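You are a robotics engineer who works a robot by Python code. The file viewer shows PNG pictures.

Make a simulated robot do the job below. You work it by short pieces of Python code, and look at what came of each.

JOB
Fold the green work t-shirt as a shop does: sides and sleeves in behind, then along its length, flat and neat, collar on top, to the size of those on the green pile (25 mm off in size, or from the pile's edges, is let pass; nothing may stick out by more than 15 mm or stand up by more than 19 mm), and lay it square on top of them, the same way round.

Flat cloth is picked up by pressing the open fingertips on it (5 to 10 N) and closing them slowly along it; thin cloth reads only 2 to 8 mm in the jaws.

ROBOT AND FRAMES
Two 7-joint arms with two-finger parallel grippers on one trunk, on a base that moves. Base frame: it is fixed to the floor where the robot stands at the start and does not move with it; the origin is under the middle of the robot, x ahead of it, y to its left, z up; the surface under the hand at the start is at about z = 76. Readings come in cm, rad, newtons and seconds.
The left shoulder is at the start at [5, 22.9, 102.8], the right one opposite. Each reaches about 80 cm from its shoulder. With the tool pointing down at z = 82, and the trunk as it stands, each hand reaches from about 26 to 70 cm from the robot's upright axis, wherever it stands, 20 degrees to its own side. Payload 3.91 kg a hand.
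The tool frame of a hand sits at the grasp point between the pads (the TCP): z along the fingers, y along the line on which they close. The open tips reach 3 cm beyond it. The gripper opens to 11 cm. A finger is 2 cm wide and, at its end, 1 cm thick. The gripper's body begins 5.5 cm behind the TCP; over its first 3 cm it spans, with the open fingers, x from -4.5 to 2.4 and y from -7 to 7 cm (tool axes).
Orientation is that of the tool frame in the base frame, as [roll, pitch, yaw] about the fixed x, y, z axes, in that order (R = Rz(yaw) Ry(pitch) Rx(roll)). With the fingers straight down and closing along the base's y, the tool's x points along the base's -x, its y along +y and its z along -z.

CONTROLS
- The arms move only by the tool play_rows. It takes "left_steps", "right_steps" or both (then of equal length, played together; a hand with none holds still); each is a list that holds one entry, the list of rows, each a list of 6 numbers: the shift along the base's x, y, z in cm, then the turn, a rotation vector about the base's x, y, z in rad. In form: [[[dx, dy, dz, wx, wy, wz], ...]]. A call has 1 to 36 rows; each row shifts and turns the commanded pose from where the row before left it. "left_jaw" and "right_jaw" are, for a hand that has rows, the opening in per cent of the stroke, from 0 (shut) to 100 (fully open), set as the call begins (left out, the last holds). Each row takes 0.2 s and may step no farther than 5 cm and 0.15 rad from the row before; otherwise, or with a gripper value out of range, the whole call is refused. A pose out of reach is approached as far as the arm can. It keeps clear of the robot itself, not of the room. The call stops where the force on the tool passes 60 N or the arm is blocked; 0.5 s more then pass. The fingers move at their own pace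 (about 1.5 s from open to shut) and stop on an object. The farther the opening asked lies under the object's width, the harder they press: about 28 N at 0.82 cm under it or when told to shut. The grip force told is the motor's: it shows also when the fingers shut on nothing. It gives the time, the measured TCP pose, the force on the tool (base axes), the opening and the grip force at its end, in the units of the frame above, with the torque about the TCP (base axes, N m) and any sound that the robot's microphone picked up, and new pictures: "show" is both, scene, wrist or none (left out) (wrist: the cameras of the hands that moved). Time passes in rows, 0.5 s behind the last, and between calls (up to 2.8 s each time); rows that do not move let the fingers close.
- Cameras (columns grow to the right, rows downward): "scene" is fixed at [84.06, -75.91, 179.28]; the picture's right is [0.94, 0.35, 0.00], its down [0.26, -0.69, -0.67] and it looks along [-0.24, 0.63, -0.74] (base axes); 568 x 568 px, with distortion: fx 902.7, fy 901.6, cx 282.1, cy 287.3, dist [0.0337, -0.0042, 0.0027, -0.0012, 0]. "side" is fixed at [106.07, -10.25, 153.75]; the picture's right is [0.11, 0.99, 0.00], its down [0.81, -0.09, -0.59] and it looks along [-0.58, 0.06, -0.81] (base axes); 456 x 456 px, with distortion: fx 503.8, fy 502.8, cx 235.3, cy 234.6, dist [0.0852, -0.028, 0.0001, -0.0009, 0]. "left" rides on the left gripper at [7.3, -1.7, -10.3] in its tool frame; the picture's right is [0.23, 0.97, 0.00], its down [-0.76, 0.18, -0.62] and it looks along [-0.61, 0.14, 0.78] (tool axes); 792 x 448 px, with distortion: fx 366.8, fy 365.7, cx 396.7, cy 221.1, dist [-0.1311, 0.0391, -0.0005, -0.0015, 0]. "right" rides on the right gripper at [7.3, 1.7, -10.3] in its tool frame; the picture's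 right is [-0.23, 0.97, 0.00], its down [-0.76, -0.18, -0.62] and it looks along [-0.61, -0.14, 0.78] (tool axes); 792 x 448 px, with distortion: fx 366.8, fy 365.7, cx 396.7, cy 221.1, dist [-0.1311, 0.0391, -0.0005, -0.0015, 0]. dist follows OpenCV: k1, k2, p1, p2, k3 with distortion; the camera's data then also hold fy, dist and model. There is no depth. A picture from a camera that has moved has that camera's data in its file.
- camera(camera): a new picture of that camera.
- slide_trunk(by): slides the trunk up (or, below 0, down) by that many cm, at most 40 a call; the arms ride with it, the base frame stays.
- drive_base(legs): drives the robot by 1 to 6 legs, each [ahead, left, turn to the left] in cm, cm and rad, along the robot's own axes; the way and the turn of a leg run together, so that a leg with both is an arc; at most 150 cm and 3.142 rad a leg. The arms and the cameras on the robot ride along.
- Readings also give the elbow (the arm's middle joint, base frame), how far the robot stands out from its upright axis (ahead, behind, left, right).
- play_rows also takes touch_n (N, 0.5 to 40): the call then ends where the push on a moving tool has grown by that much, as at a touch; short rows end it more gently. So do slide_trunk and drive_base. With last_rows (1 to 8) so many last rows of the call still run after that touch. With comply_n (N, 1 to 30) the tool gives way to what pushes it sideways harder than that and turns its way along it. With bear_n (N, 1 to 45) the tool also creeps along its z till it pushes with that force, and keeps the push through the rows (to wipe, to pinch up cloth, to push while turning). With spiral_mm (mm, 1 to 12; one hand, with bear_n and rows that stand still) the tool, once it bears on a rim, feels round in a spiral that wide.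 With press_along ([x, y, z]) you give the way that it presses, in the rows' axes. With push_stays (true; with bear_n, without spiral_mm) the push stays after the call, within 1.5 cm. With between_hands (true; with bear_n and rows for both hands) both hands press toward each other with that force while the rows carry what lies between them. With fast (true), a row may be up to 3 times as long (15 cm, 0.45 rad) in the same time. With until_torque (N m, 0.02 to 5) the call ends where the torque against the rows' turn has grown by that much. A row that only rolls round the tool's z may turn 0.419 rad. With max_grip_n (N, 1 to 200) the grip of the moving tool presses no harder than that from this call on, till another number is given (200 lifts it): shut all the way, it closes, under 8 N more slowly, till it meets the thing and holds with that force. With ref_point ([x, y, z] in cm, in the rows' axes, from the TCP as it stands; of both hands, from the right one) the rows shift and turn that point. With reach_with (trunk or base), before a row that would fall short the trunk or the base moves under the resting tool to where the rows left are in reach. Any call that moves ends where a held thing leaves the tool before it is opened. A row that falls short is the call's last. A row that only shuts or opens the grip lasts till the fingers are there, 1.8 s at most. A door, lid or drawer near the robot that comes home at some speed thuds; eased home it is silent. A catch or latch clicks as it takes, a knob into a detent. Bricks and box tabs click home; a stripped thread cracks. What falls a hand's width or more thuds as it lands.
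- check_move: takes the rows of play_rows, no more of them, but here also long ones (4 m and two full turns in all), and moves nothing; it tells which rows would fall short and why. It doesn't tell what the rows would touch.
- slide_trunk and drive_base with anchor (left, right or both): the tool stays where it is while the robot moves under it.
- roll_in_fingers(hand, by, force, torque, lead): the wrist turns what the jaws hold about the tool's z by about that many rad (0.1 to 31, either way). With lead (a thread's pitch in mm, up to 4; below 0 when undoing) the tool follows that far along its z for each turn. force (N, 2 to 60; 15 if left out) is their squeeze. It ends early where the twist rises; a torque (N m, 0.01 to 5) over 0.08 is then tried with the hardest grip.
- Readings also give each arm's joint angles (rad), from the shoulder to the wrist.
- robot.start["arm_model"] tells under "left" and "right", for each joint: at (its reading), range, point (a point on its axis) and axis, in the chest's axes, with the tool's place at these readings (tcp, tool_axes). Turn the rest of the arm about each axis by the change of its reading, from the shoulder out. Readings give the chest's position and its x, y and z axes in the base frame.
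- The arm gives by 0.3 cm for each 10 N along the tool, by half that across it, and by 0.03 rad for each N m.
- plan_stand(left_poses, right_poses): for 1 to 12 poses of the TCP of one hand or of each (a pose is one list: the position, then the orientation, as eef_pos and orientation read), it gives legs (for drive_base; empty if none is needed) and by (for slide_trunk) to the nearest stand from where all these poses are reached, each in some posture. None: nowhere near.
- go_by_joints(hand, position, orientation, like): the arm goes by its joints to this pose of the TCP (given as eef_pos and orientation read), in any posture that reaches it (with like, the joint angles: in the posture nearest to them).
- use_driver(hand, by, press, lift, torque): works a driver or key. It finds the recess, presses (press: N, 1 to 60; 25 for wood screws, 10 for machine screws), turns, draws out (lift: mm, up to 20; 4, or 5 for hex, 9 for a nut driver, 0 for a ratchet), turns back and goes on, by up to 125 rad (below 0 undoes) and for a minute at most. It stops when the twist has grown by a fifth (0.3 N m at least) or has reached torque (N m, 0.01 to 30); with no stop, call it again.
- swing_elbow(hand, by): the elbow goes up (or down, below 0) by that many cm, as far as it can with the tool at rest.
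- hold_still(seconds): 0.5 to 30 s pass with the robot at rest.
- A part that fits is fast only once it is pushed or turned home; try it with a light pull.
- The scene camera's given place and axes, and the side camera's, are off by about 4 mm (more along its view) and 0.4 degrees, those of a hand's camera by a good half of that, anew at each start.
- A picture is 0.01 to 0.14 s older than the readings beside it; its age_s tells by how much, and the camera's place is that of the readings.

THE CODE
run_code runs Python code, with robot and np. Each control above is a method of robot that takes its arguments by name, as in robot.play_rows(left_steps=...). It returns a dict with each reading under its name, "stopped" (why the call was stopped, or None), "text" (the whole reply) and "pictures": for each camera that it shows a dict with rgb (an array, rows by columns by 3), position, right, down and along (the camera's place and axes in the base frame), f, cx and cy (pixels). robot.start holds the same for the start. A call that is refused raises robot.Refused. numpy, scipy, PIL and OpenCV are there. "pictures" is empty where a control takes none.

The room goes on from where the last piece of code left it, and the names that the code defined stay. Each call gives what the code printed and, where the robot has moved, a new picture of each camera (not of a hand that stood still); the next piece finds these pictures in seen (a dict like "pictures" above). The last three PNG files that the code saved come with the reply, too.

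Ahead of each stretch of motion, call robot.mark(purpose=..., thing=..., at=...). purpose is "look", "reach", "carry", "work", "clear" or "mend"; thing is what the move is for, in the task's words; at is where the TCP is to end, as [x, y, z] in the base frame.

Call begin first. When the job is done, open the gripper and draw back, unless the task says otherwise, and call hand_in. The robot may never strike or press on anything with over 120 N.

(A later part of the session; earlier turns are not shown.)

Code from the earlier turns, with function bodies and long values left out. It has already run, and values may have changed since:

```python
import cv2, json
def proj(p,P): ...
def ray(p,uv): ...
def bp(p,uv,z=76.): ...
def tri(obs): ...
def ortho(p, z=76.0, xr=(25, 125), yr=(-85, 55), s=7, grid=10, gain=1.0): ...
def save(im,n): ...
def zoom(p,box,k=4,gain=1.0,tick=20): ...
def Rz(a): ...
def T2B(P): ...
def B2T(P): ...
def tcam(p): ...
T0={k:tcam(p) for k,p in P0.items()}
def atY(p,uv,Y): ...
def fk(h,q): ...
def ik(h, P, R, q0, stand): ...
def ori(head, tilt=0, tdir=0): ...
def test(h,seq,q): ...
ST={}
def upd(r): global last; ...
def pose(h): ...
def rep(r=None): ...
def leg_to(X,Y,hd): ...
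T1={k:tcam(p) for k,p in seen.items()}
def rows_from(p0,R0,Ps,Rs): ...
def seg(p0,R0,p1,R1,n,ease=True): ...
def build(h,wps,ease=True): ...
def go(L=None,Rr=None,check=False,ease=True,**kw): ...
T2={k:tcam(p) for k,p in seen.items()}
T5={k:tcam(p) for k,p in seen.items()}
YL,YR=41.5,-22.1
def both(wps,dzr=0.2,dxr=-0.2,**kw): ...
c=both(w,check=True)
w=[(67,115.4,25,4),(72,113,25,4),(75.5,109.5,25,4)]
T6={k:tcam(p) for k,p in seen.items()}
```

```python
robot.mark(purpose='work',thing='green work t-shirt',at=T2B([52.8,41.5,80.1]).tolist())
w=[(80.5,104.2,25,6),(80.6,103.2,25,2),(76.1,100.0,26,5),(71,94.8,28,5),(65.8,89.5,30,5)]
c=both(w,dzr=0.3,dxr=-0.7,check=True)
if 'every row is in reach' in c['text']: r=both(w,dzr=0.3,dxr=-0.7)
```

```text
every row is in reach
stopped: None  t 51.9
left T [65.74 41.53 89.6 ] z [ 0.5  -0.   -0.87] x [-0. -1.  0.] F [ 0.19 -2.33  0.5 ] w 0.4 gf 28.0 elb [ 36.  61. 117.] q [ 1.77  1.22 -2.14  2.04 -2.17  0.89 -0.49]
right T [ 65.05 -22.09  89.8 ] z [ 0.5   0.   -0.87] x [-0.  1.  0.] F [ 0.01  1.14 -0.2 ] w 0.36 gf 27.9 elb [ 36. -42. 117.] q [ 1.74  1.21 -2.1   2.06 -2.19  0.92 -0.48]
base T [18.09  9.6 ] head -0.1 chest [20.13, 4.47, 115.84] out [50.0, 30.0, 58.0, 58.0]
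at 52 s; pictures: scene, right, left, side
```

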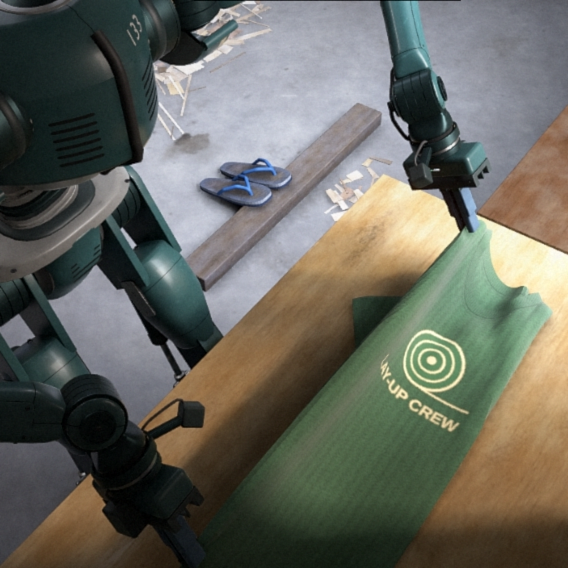

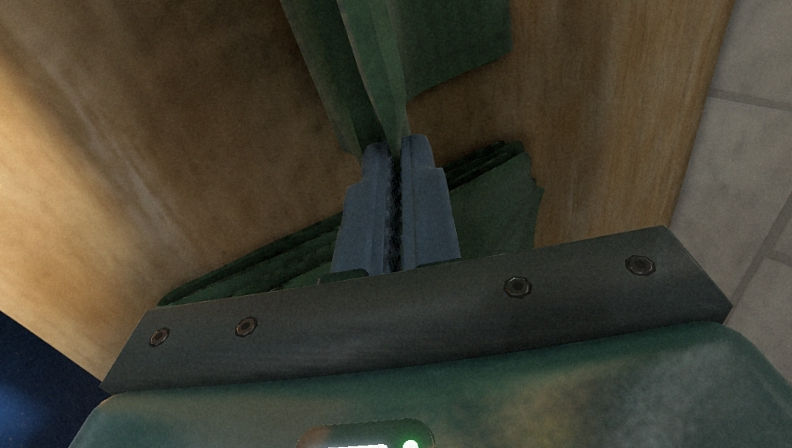

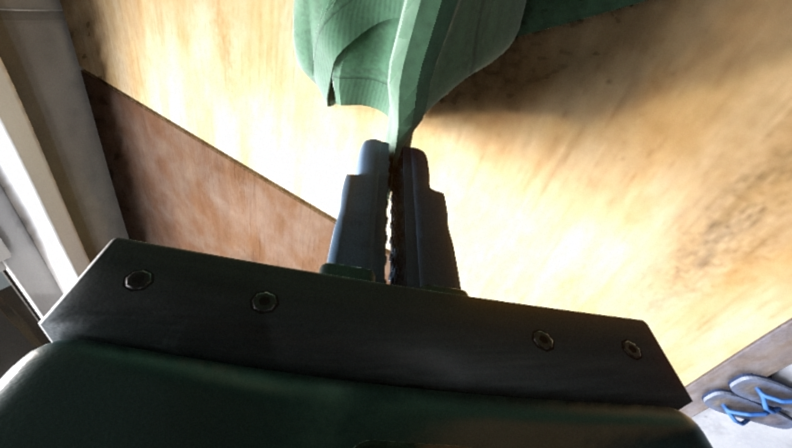

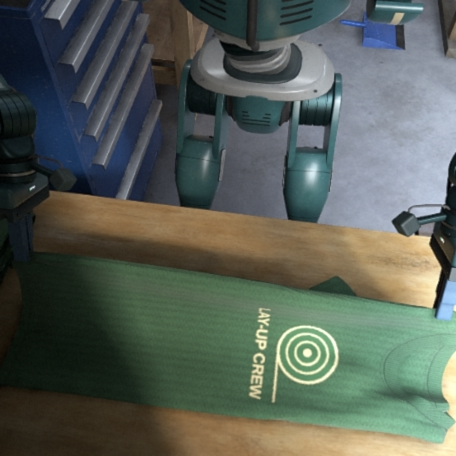

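```python
T7={k:tcam(p) for k,p in seen.items()}
print('crease',bp(T7['side'],[(5,388),(200,411),(440,443)],77.2))
w=[(64.3,88.0,30,2),(59.5,85.8,31,5),(56.8,83.2,32,4)]
c=both(w,dzr=0.4,dxr=-0.7,check=True)
if 'every row is in reach' in c['text']: r=both(w,dzr=0.4,dxr=-0.7)
```

```text
crease [[ 83.77 -21.38  77.2 ]
 [ 83.23   8.33  77.2 ]
 [ 82.4   42.81  77.2 ]]
every row is in reach
stopped: None  t 55.3
left T [56.78 41.42 83.19] z [ 0.53  0.   -0.85] x [ 0. -1. -0.] F [ 0.11 -1.62  0.5 ] w 0.4 gf 27.7 elb [ 31.  62. 114.] q [ 1.45  1.38 -2.1   2.25 -2.66  0.87 -0.22]
right T [ 56.17 -22.03  83.62] z [ 0.53  0.   -0.85] x [0. 1. 0.] F [ 0.18  1.29 -0.2 ] w 0.36 gf 28.3 elb [ 31. -44. 114.] q [ 1.5   1.37 -2.16  2.28 -2.68  0.89 -0.18]
base T [18.09  9.6 ] head -0.1 chest [20.15, 4.45, 115.87] out [41.0, 30.0, 60.0, 60.0]
at 56 s; pictures: scene, right, left, side
```

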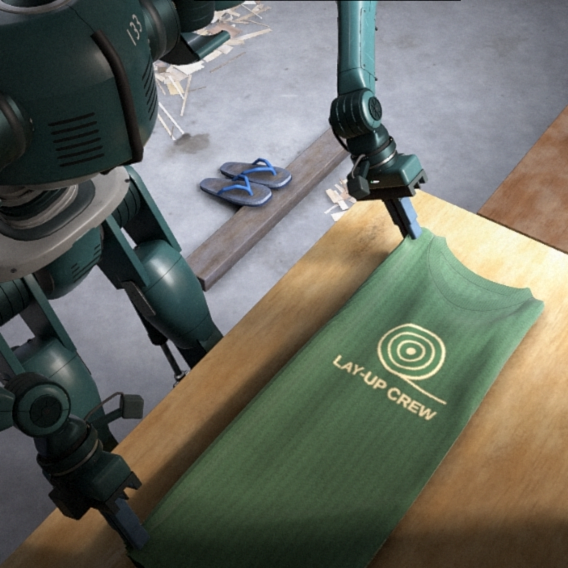

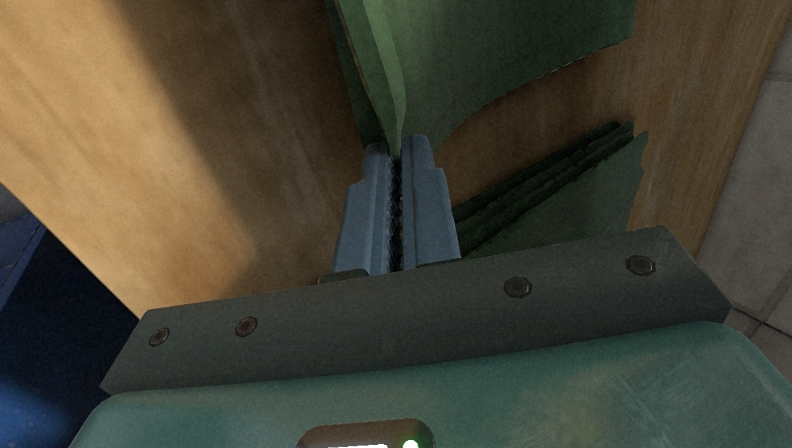

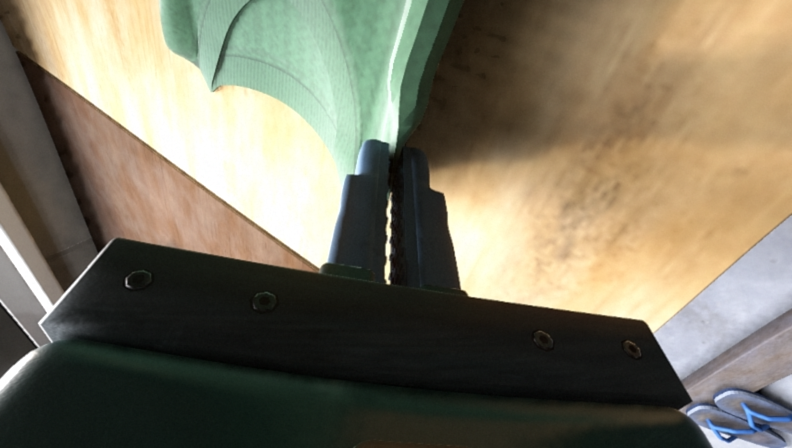

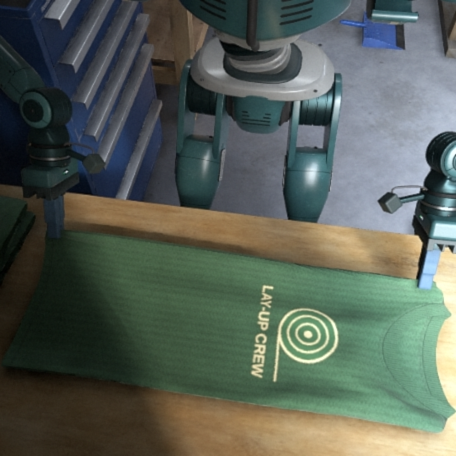

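```python
T8={k:tcam(p) for k,p in seen.items()}
print('crease side',bp(T8['side'],[(6,367),(100,381),(200,397),(300,412),(440,433)],77.0))
print('crease scene',bp(T8['scene'],[(544,305),(490,393),(440,467),(372,560)],77.0))
print('logo',tri([(T8['scene'],(411.5,351)),(T8['side'],(308.5,334))]))
print('crease right',bp(T8['right'],[(632,38),(634,5)],77.2))
save(np.vstack([ortho(T8['side'],z=77,xr=(45,90),yr=(-35,55),s=13,grid=5,gain=1.5),ortho(T8['scene'],z=77,xr=(45,90),yr=(-35,55),s=13,grid=5,gain=1.5)]),'a.png')
```

```text
crease side [[ 80.58 -22.71  77.  ]
 [ 80.85  -7.74  77.  ]
 [ 81.16   7.92  77.  ]
 [ 81.16  23.02  77.  ]
 [ 80.96  43.03  77.  ]]
crease scene [[80.59 43.91 77.  ]
 [81.3  24.5  77.  ]
 [81.31 10.11 77.  ]
 [80.79 -5.88 77.  ]]
logo (array([69.27, 23.45, 78.59]), [array([0.1, 0. ]), array([ 0., -0.])])
crease right [[ 81.98 -24.04  77.2 ]
 [ 81.75 -21.6   77.2 ]]
at 56 s; pictures: a.png
```

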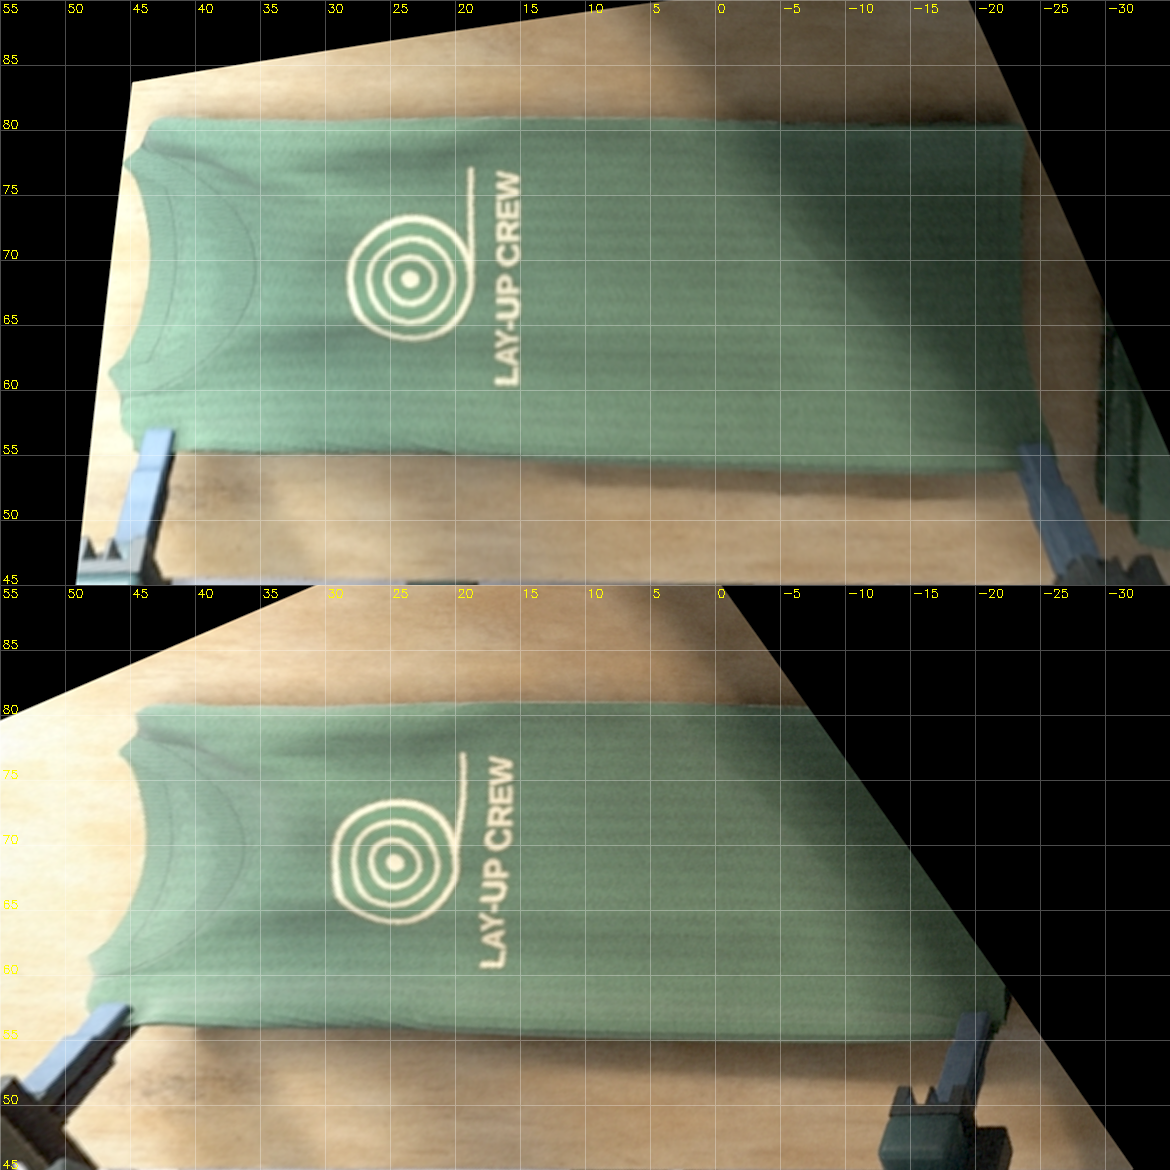

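```python
w=[(55.2,80.9,30,3),(53.0,79.9,29,4)]
c=both(w,dzr=0.55,dxr=-0.6,check=True)
if 'every row is in reach' in c['text']: r=both(w,dzr=0.55,dxr=-0.6)
def look(z=77,xr=(45,90),yr=(-35,55),s=13,n='a.png',gain=1.5):
    global TS
    TS={k:tcam(robot.camera(camera=k)['pictures'][k]) for k in('side','scene')}
    save(np.vstack([ortho(TS[k],z=z,xr=xr,yr=yr,s=s,grid=5,gain=gain) for k in('side','scene')]),n)
look()
```

```text
every row is in reach
stopped: None  t 57.5
left T [53.04 41.57 79.95] z [ 0.49 -0.   -0.87] x [-0. -1.  0.] F [ 0.34 -2.49  0.8 ] w 0.4 gf 27.8 elb [ 30.  62. 113.] q [ 1.33  1.4  -2.14  2.26 -2.79  0.84 -0.14]
right T [ 52.39 -22.21  80.46] z [ 0.49  0.   -0.87] x [-0.  1.  0.] F [0.3  1.22 0.1 ] w 0.36 gf 28.0 elb [ 30. -44. 113.] q [ 1.31  1.4  -2.1   2.29 -2.78  0.87 -0.15]
base T [18.09  9.6 ] head -0.1 chest [20.15, 4.45, 115.91] out [37.0, 30.0, 60.0, 60.0]
at 58 s; pictures: scene, right, left, side, a.png
```

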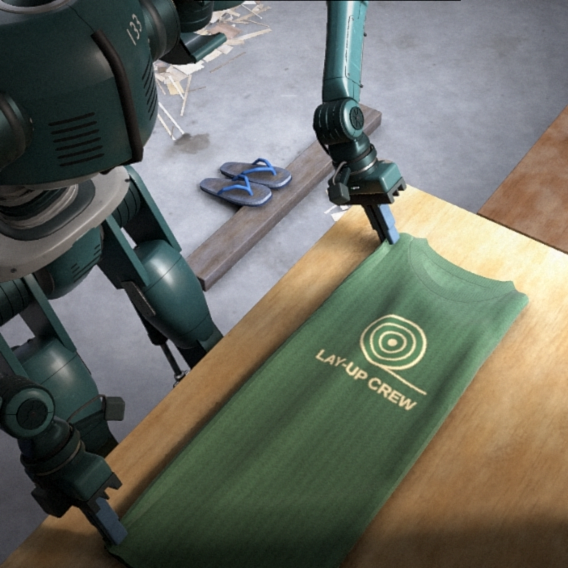

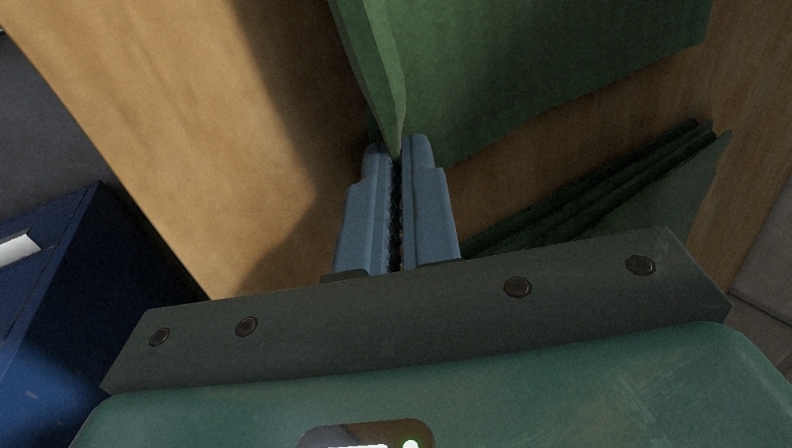

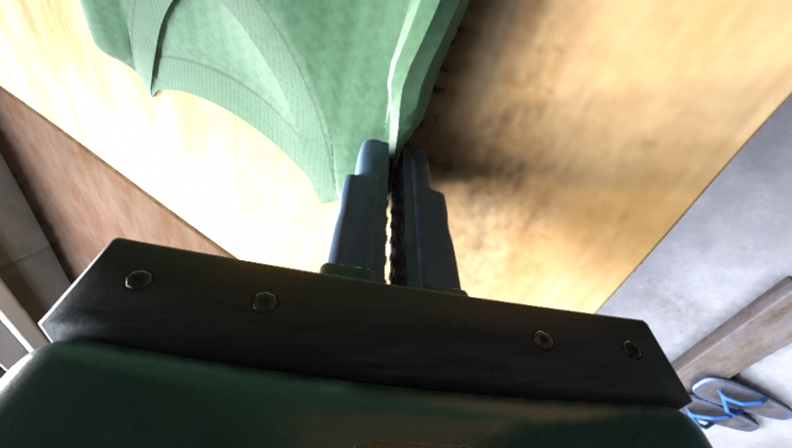

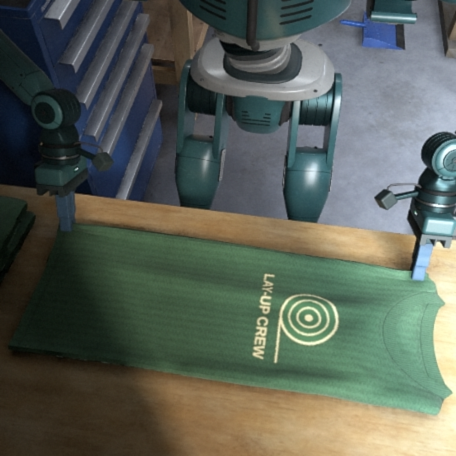

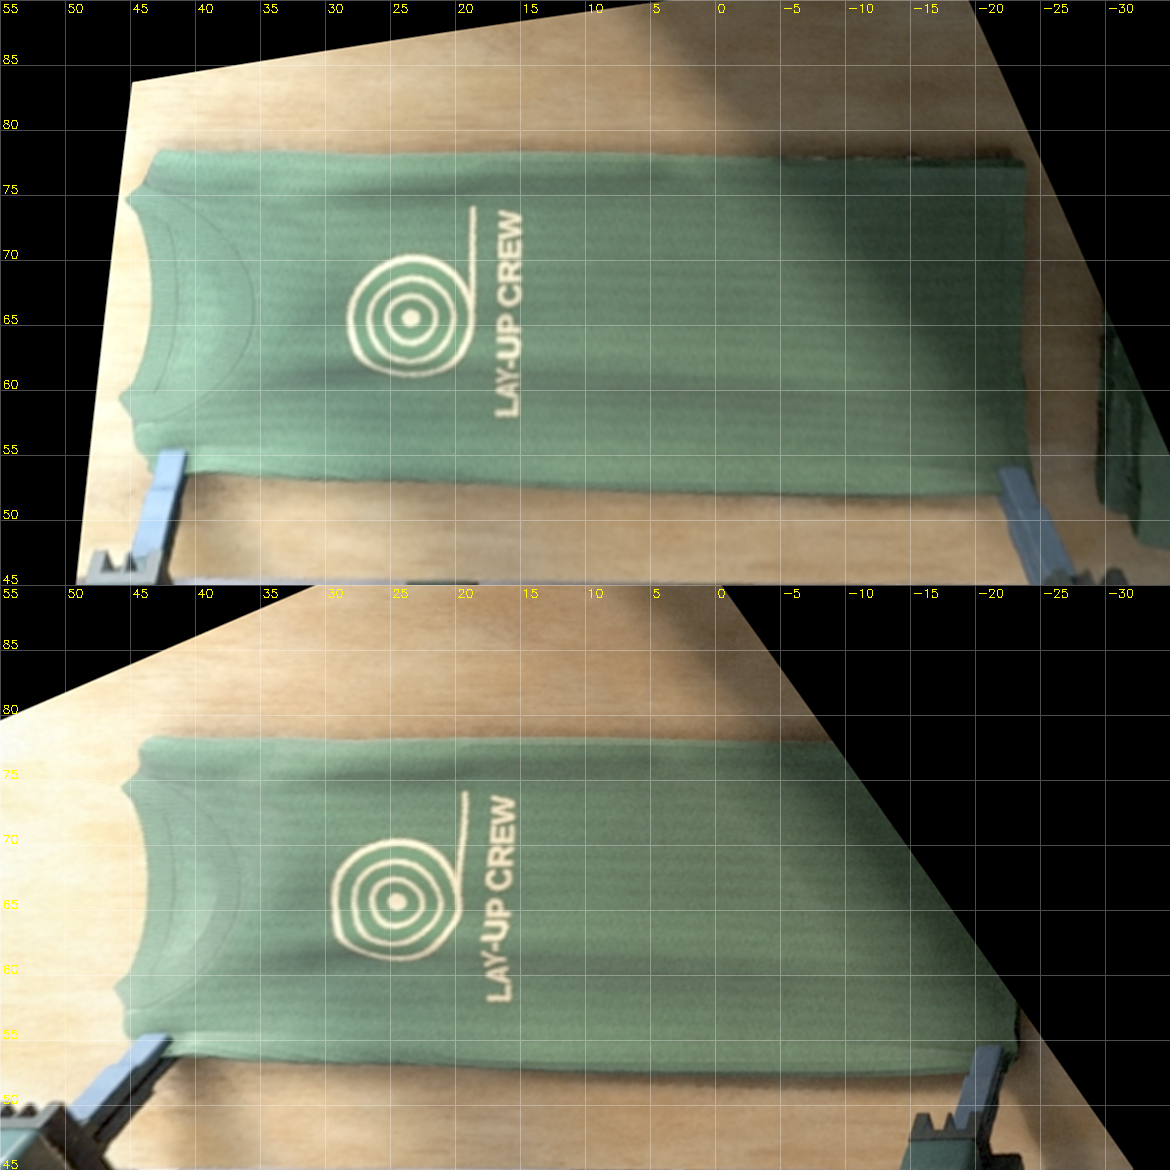

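```python
def avg(k,n=6):
    ps=[robot.camera(camera=k)['pictures'][k] for _ in range(n)]
    q=tcam(ps[0]);q['rgb']=np.mean([p['rgb'].astype(np.float32) for p in ps],0).round().astype(np.uint8);return q
t_before=ST['t']
A={k:avg(k,4) for k in('side','scene')}
# calibrate scene against side with flat-table matches from the start pictures and now
def gray_o(p,z,xr,yr,s):
    im=ortho(p,z=z,xr=xr,yr=yr,s=s,grid=0).astype(np.float32)
    g=np.log(im.mean(2)+8);m=(im.sum(2)>0)
    return cv2.GaussianBlur(g,(0,0),1.0)-cv2.GaussianBlur(g,(0,0),6),cv2.erode(m.astype(np.uint8),np.ones((25,25)))>0
def matches(a,b,z,pts,xr=(40,100),yr=(-35,60),s=10,w=35,sr=20):
    ga,ma=gray_o(a,z,xr,yr,s);gb,mb=gray_o(b,z,xr,yr,s);out=[]
    for X,Y in pts:
        r=int((xr[1]-X)*s);c=int((yr[1]-Y)*s)
        if min(r,c)<w+sr or r+w+sr>=ga.shape[0] or c+w+sr>=ga.shape[1]:continue
        if not(ma[r-w:r+w,c-w:c+w].all() and mb[r-w-sr:r+w+sr,c-w-sr:c+w+sr].all()):continue
        m=cv2.matchTemplate(gb[r-w-sr:r+w+sr,c-w-sr:c+w+sr],ga[r-w:r+w,c-w:c+w],cv2.TM_CCOEFF_NORMED)
        i,j=np.unravel_index(m.argmax(),m.shape)
        out.append((X,Y,-(i-sr)/s,-(j-sr)/s,m.max()))
    return np.array(out)
print(matches(T0['side'],T0['scene'],76.2,[(81,23),(78,18),(58,18),(54,16.5),(46,29),(62,40),(51,43),(74,42),(52,-15),(53,-5),(50,5)]))
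print(matches(T5['side'],T5['scene'],76.0,[(X,Y) for X in(66,74,82) for Y in(0,10,20,30,40)]))
save(zoom(A['scene'],(280,200,560,480),4,1.2),'b.png')
save(zoom(A['side'],(180,230,456,430),4,1.2),'c.png')
```

```text
[[ 81.    23.     0.     0.8    1.  ]
 [ 78.    18.     0.     0.8    0.98]
 [ 58.    18.     0.     0.5    0.9 ]
 [ 54.    16.5   -0.1    0.4    0.75]
 [ 46.    29.    -0.2    0.5    0.48]
 [ 62.    40.    -0.1    0.7    0.95]
 [ 51.    43.    -0.2    0.6    0.94]
 [ 52.   -15.     0.2    0.5    0.89]
 [ 53.    -5.     0.1    0.5    0.82]
 [ 50.     5.     0.     0.5    0.82]]
[[66.    0.    0.1   0.7   0.88]
 [66.   10.    0.1   0.7   0.86]
 [66.   20.    0.    0.7   0.87]
 [66.   30.   -0.1   0.7   0.9 ]
 [66.   40.   -0.1   0.7   0.89]
 [74.   10.    0.    0.7   0.88]
 [74.   20.    0.    0.7   0.8 ]
 [74.   30.   -0.1   0.7   0.93]
 [74.   40.   -0.1   0.7   0.93]
 [82.   10.    0.    0.7   0.84]
 [82.   20.    0.    0.7   0.89]]
at 58 s; pictures: b.png, c.png
```

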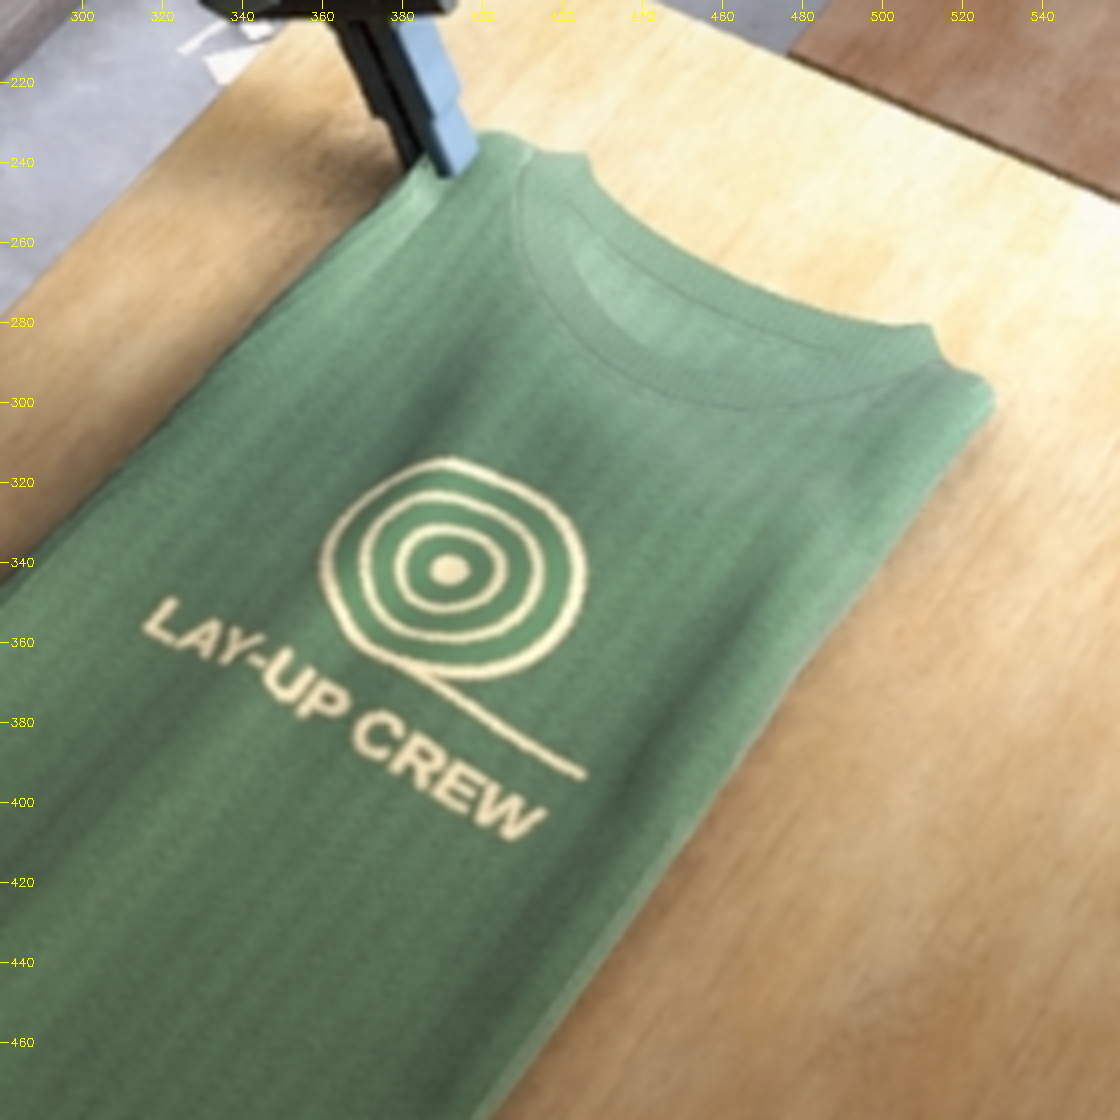

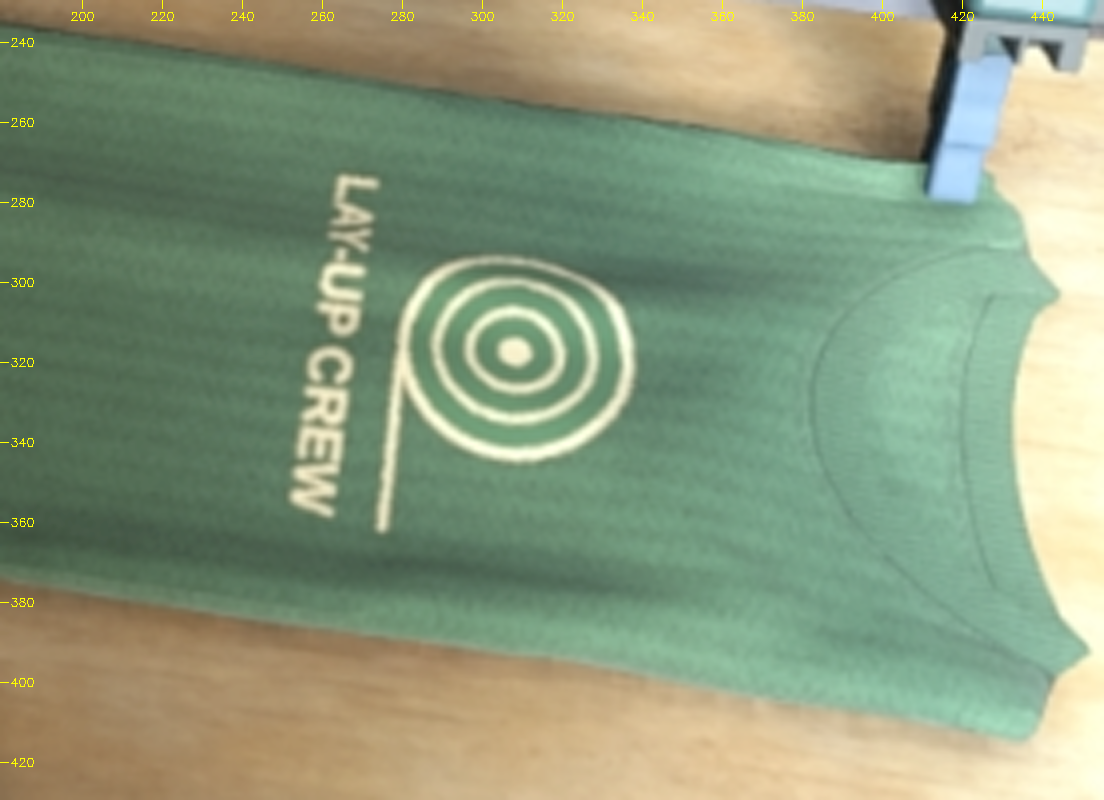

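```python
def fix(p,k):
    q=dict(p)
    if k=='scene': q['position']=p['position']+np.array([0,-0.66,0])
    return q
import matplotlib; matplotlib.use('Agg'); import matplotlib.pyplot as plt
def sweep(a,b,xr,yr,zs,s=8,win=1.2):
    sc=[]
    for z in zs:
        ia=ortho(a,z=z,xr=xr,yr=yr,s=s,grid=0).astype(np.float32).mean(2);ib=ortho(b,z=z,xr=xr,yr=yr,s=s,grid=0).astype(np.float32).mean(2)
        def hp(i):
            g=np.log(i+8);g=cv2.GaussianBlur(g,(0,0),s*.12)-cv2.GaussianBlur(g,(0,0),s*.5)
            return g/np.sqrt(cv2.GaussianBlur(g*g,(0,0),s*.5)+1e-6)
        ga,gb=hp(ia),hp(ib);G=lambda x:cv2.GaussianBlur(x,(0,0),s*win)
        sc.append(G(ga*gb)/np.sqrt(G(ga*ga)*G(gb*gb)+1e-9))
    sc=np.array(sc);return np.array(zs)[sc.argmax(0)],sc.max(0)
def hmap(n='h.png',xr=(48,84),yr=(-28,52),zs=np.arange(75.5,80.6,.1),N=8,thr=.35):
    A={k:fix(avg(k,N),k) for k in('side','scene')}
    H,C=sweep(A['side'],A['scene'],xr,yr,zs)
    fig,ax=plt.subplots(2,1,figsize=(13,11))
    ex=[yr[1],yr[0],xr[0],xr[1]]
    ax[0].imshow(ortho(A['side'],z=77,xr=xr,yr=yr,s=10,grid=0,gain=1.4),extent=ex)
    m=ax[1].imshow(np.where(C>thr,H,np.nan),extent=ex,cmap='turbo',vmin=zs[0],vmax=zs[-1]);plt.colorbar(m,ax=ax[1],orientation='horizontal',fraction=.05)
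    plt.tight_layout();plt.savefig(n,dpi=90);plt.close();return A,H,C
A,H,C=hmap()
for Y in(38,30,25,22,17,10):
    print(Y,[(float(round(H[int((84-X)*8),int((52-Y)*8)],1))) for X in range(52,80,2)])
```

```text
Traceback (most recent call last):
  File "code30", line 6, in <module>
    import matplotlib; matplotlib.use('Agg'); import matplotlib.pyplot as plt
    ^^^^^^^^^^^^^^^^^
ModuleNotFoundError: No module named 'matplotlib'
at 58 s; pictures: none, as the robot has not moved
```

```python
def sweep(a,b,xr,yr,zs,s=8,win=1.2):
    sc=[]
    for z in zs:
        ia=ortho(a,z=z,xr=xr,yr=yr,s=s,grid=0).astype(np.float32).mean(2);ib=ortho(b,z=z,xr=xr,yr=yr,s=s,grid=0).astype(np.float32).mean(2)
        def hp(i):
            g=np.log(i+8);g=cv2.GaussianBlur(g,(0,0),s*.12)-cv2.GaussianBlur(g,(0,0),s*.5)
            return g/np.sqrt(cv2.GaussianBlur(g*g,(0,0),s*.5)+1e-6)
        ga,gb=hp(ia),hp(ib);G=lambda x:cv2.GaussianBlur(x,(0,0),s*win)
        sc.append(G(ga*gb)/np.sqrt(G(ga*ga)*G(gb*gb)+1e-9))
    sc=np.array(sc);return np.array(zs)[sc.argmax(0)],sc.max(0)
def drawH(base,H,C,zs,thr,n):
    col=cv2.applyColorMap(np.clip((H-zs[0])/(zs[-1]-zs[0])*255,0,255).astype(np.uint8),cv2.COLORMAP_TURBO)[...,::-1].copy();col[C<thr]=0
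    col=cv2.resize(col,(base.shape[1],base.shape[0]),interpolation=cv2.INTER_NEAREST)
    bar=cv2.applyColorMap(np.tile(np.linspace(0,255,base.shape[1]).astype(np.uint8),(25,1)),cv2.COLORMAP_TURBO)[...,::-1].copy()
    for z in np.arange(np.ceil(zs[0]*2)/2,zs[-1],.5): cv2.putText(bar,'|%.1f'%z,(int((z-zs[0])/(zs[-1]-zs[0])*base.shape[1]),18),0,.45,(255,255,255),1)
    save(np.vstack([base,col,bar]),n)
def hmap(n='h.png',xr=(48,84),yr=(-28,52),zs=np.arange(75.5,80.6,.1),N=8,thr=.35):
    A={k:fix(avg(k,N),k) for k in('side','scene')}
    H,C=sweep(A['side'],A['scene'],xr,yr,zs)
    drawH(ortho(A['side'],z=77,xr=xr,yr=yr,s=14,grid=5,gain=1.4),H,C,zs,thr,n);return A,H,C
A,H,C=hmap()
print(list(range(52,80,2)))
for Y in(38,30,25,22,17,10):
    print(Y,[(float(round(H[int((84-X)*8),int((52-Y)*8)],1))) for X in range(52,80,2)])
```

```text
[52, 54, 56, 58, 60, 62, 64, 66, 68, 70, 72, 74, 76, 78]
38 [76.0, 76.8, 76.9, 77.1, 77.5, 77.7, 77.6, 76.5, 76.7, 77.0, 77.1, 77.3, 77.7, 78.0]
30 [77.0, 77.5, 77.2, 77.1, 77.1, 77.6, 78.0, 78.0, 78.1, 78.2, 78.3, 78.2, 78.3, 76.0]
25 [76.7, 77.4, 77.3, 77.2, 77.2, 77.9, 77.9, 77.8, 77.9, 78.0, 77.6, 77.5, 78.2, 76.5]
22 [76.0, 77.4, 77.5, 77.2, 77.3, 77.8, 77.7, 77.6, 77.7, 77.7, 77.2, 77.2, 77.3, 77.1]
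17 [76.1, 77.4, 77.3, 77.0, 77.2, 77.6, 77.5, 77.3, 77.3, 77.0, 76.9, 76.9, 77.2, 77.4]
10 [76.2, 77.4, 77.1, 76.9, 77.1, 77.6, 77.0, 76.8, 76.8, 76.8, 76.8, 76.9, 77.5, 77.6]
at 58 s; pictures: h.png
```

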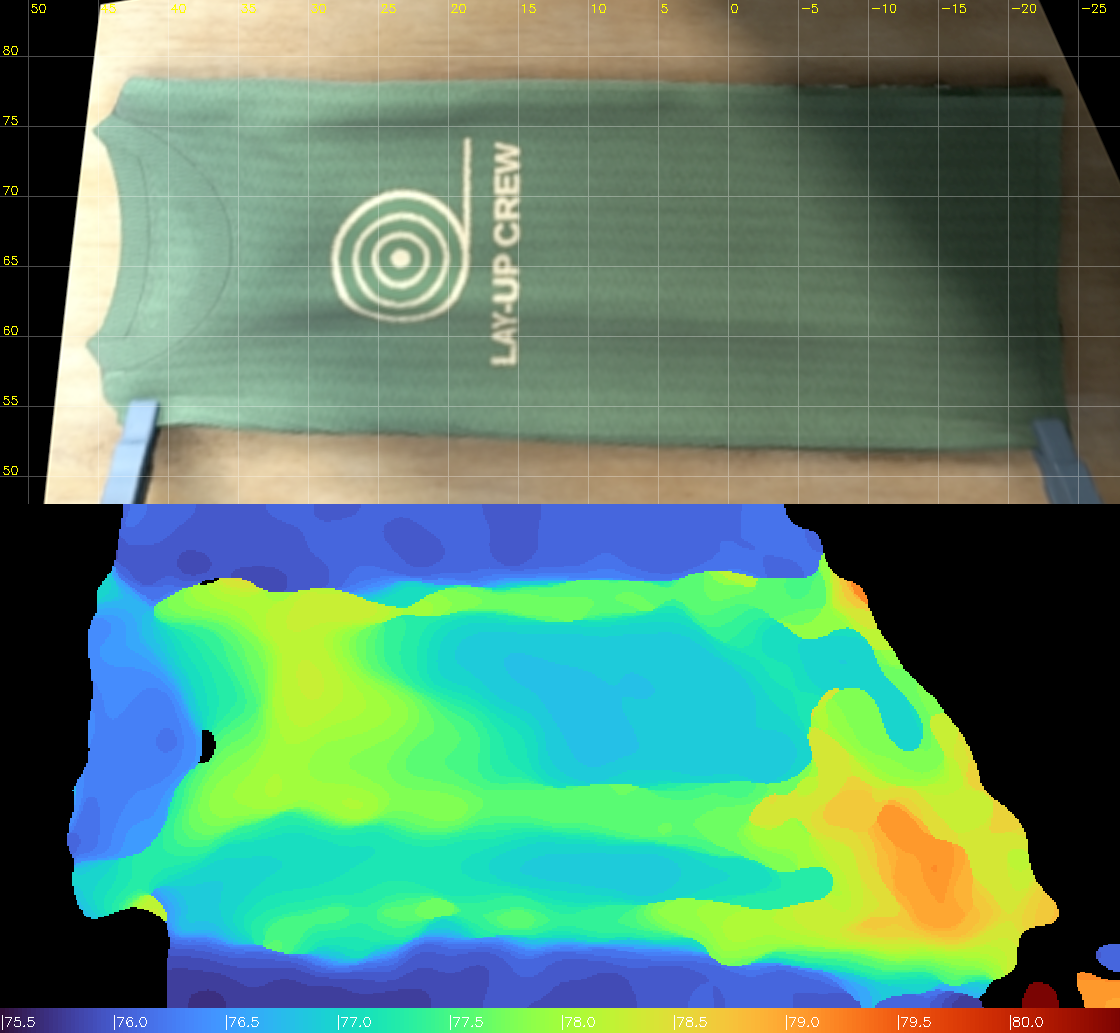

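```python
for z in(76.3,77.3,78.5): print(z,bp(T7['right'],[(348,152),(280,0),(315,80)],z).round(1).tolist(),bp(T7['left'],[(525,15),(510,45),(440,100)],z).round(1).tolist())
cur={k:avg(k,4) for k in('left','right')}
save(np.vstack([np.hstack([zoom(T7['right'],(240,0,560,200),2,2.2),zoom(T7['left'],(260,0,580,200),2,1.5)]),np.hstack([zoom(T8['right'],(300,0,660,200),640/360,2.2)[:355],zoom(T8['left'],(140,0,500,200),640/360,1.3)[:355]])]),'a.png')
save(np.vstack([zoom(cur['right'],(300,0,760,220),3,2.3),zoom(cur['left'],(60,0,520,220),3,1.0)]),'b.png')
save(zoom(T6['left'],(360,0,792,220),3,1.8),'c.png')
```

```text
76.3 [[67.7, -25.9, 76.3], [66.8, -15.6, 76.3], [67.2, -20.4, 76.3]] [[66.5, 35.4, 76.3], [66.7, 37.1, 76.3], [69.8, 41.8, 76.3]]
77.3 [[67.4, -25.4, 77.3], [66.6, -15.6, 77.3], [66.9, -20.2, 77.3]] [[66.3, 35.3, 77.3], [66.5, 37.0, 77.3], [69.5, 41.5, 77.3]]
78.5 [[67.1, -24.8, 78.5], [66.3, -15.5, 78.5], [66.6, -19.9, 78.5]] [[66.1, 35.2, 78.5], [66.3, 36.8, 78.5], [69.1, 41.1, 78.5]]
at 58 s; pictures: a.png, b.png, c.png
```

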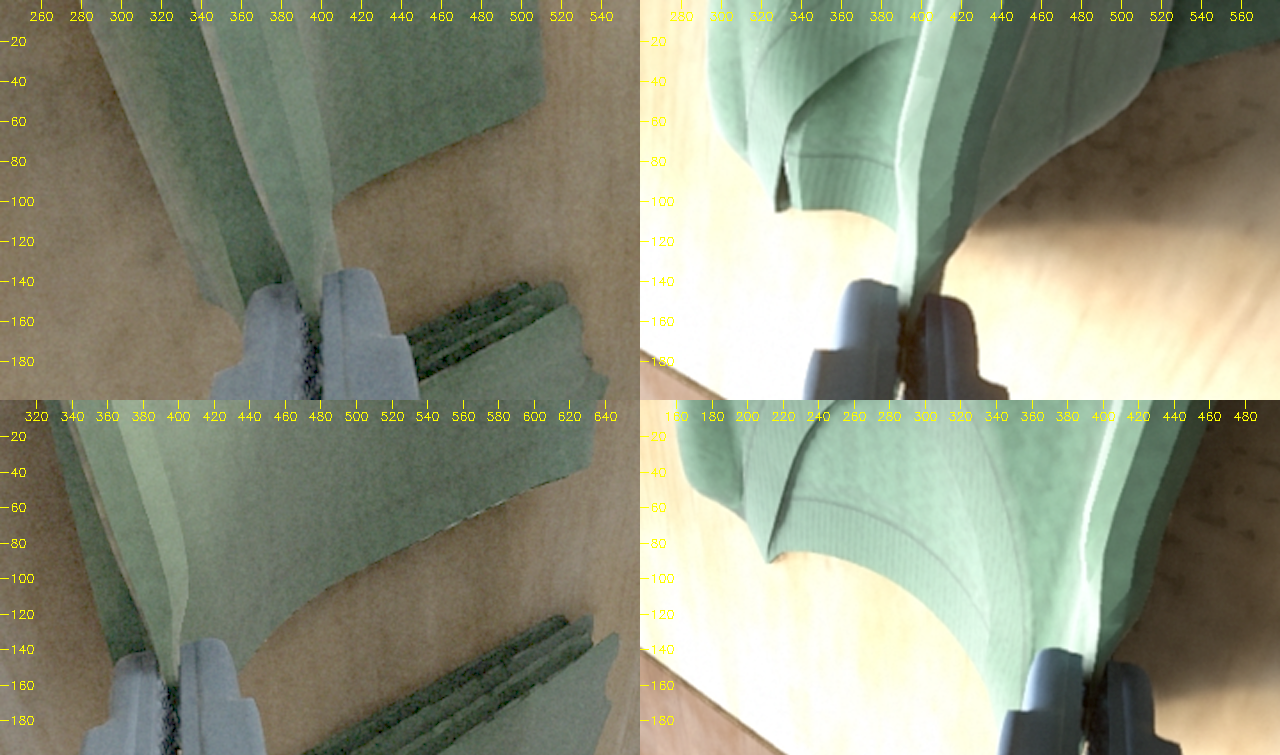

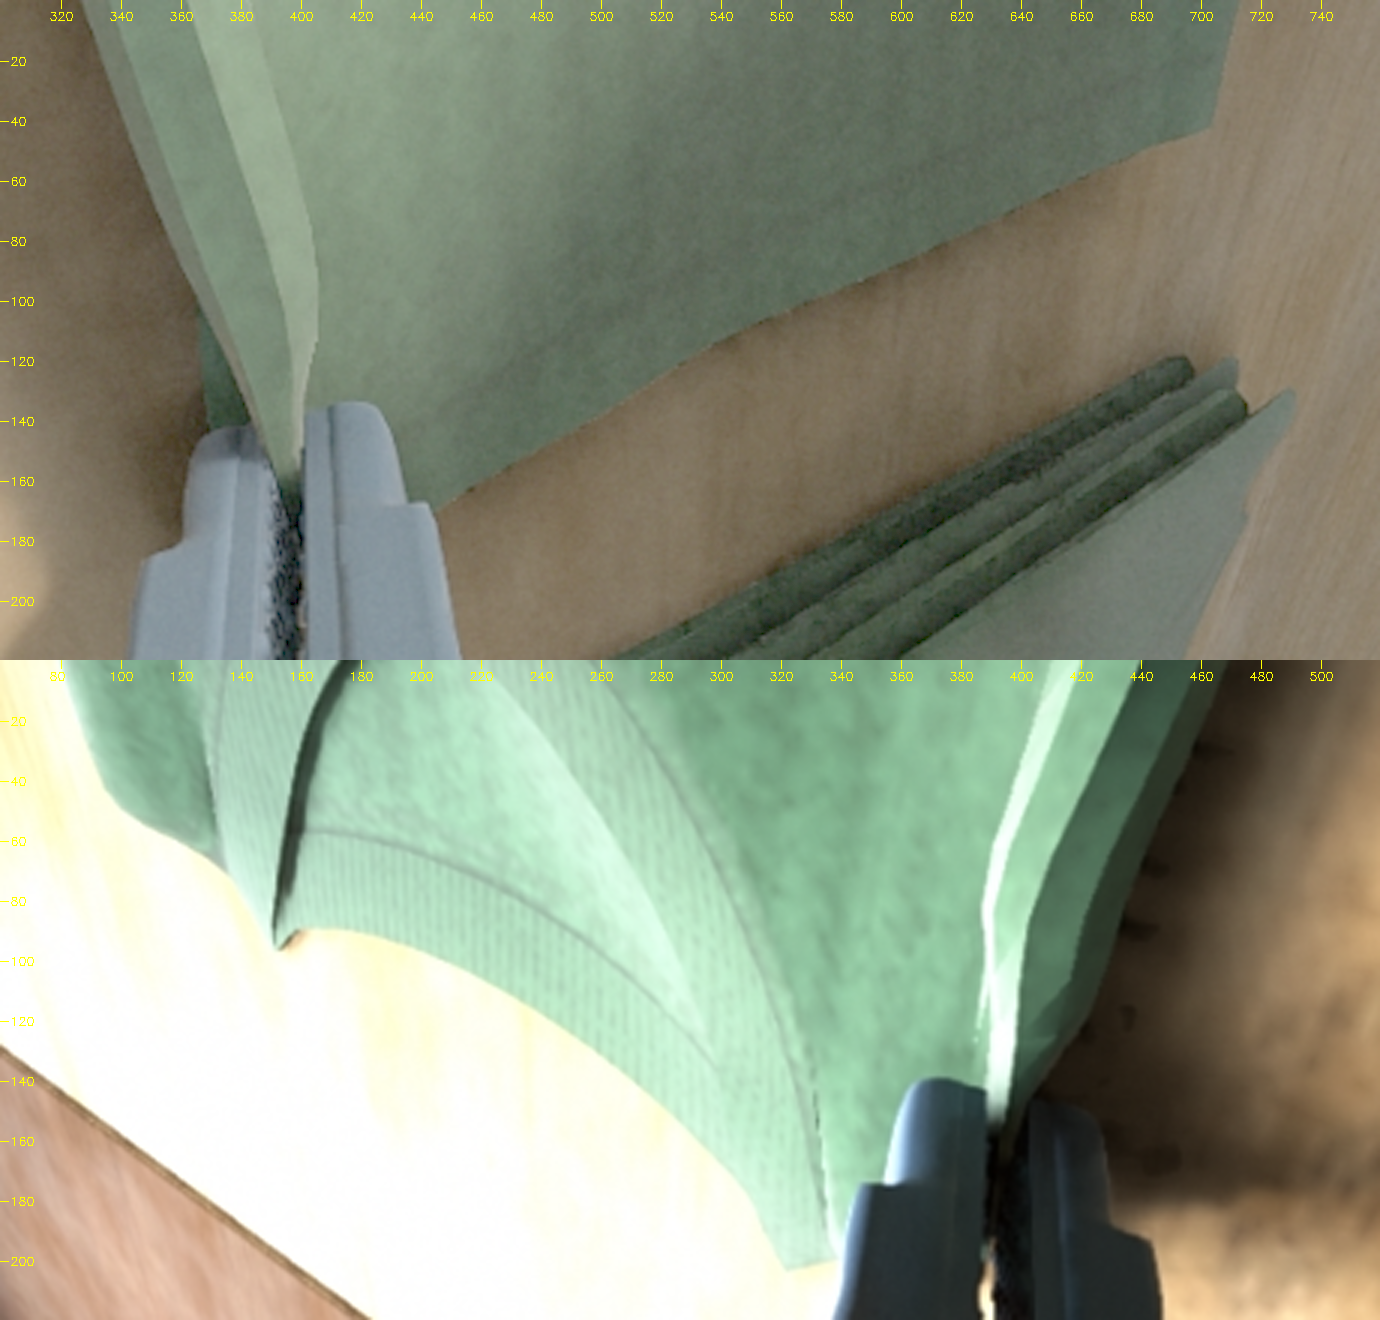

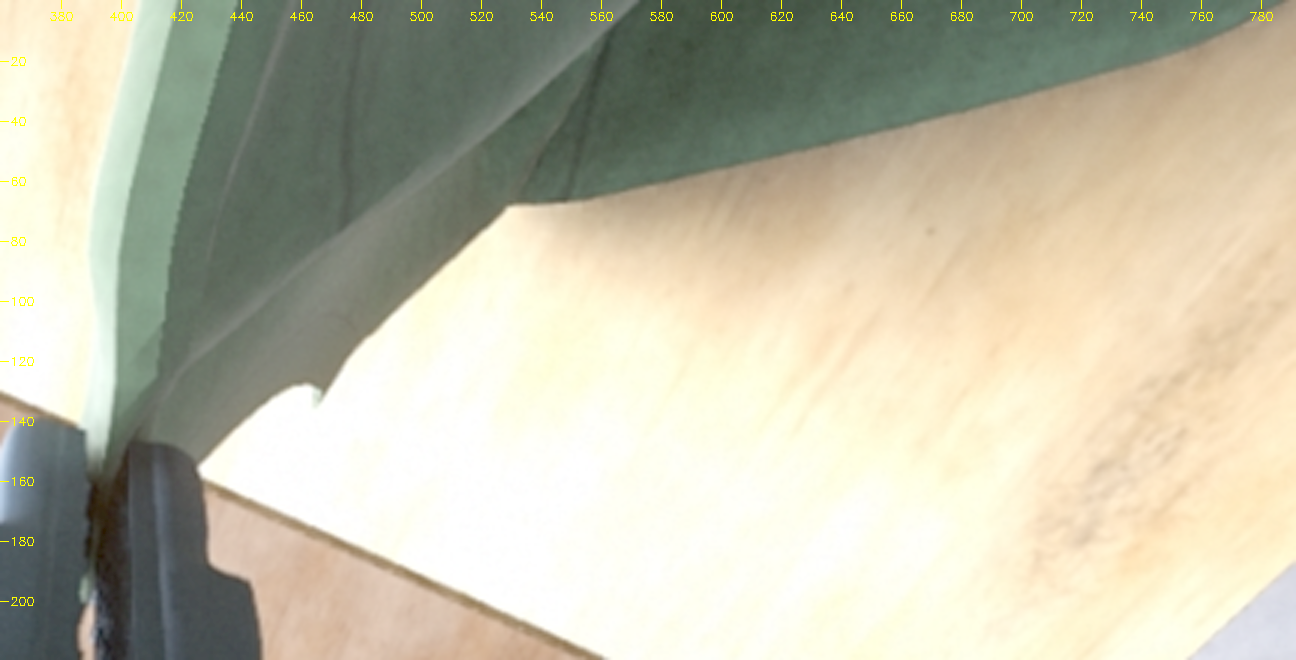

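```python
def mean_cam(ps):
    q=dict(ps[0]);q['rgb']=np.mean([p['rgb'].astype(np.float32) for p in ps],0).round().astype(np.uint8);return q
a0=mean_cam([T0['side'],T1['side'],T2['side']]);b0=fix(mean_cam([T0['scene'],T1['scene'],T2['scene']]),'scene')
zs=np.arange(75.5,79.1,.05);xr=(42,90);yr=(0,52)
H0,C0=sweep(a0,b0,xr,yr,zs,win=.9)
drawH(ortho(a0,z=76.3,xr=xr,yr=yr,s=12,grid=5,gain=1.2),H0,C0,zs,.3,'a.png')
xr=(48,84)
A={k:fix(avg(k,16),k) for k in('side','scene')}
H1,C1=sweep(A['side'],A['scene'],xr,yr,zs,win=.7)
drawH(ortho(A['scene'],z=77.3,xr=xr,yr=yr,s=16,grid=5,gain=1.0),H1,C1,zs,.3,'b.png')
print('T7 logo',tri([(fix(T7['scene'],'scene'),(432,359)),(T7['side'],(306,352))]))
```

```text
T7 logo (array([72.33, 23.24, 78.55]), [array([0.1, 0.1]), array([ 0. , -0.1])])
at 58 s; pictures: a.png, b.png
```

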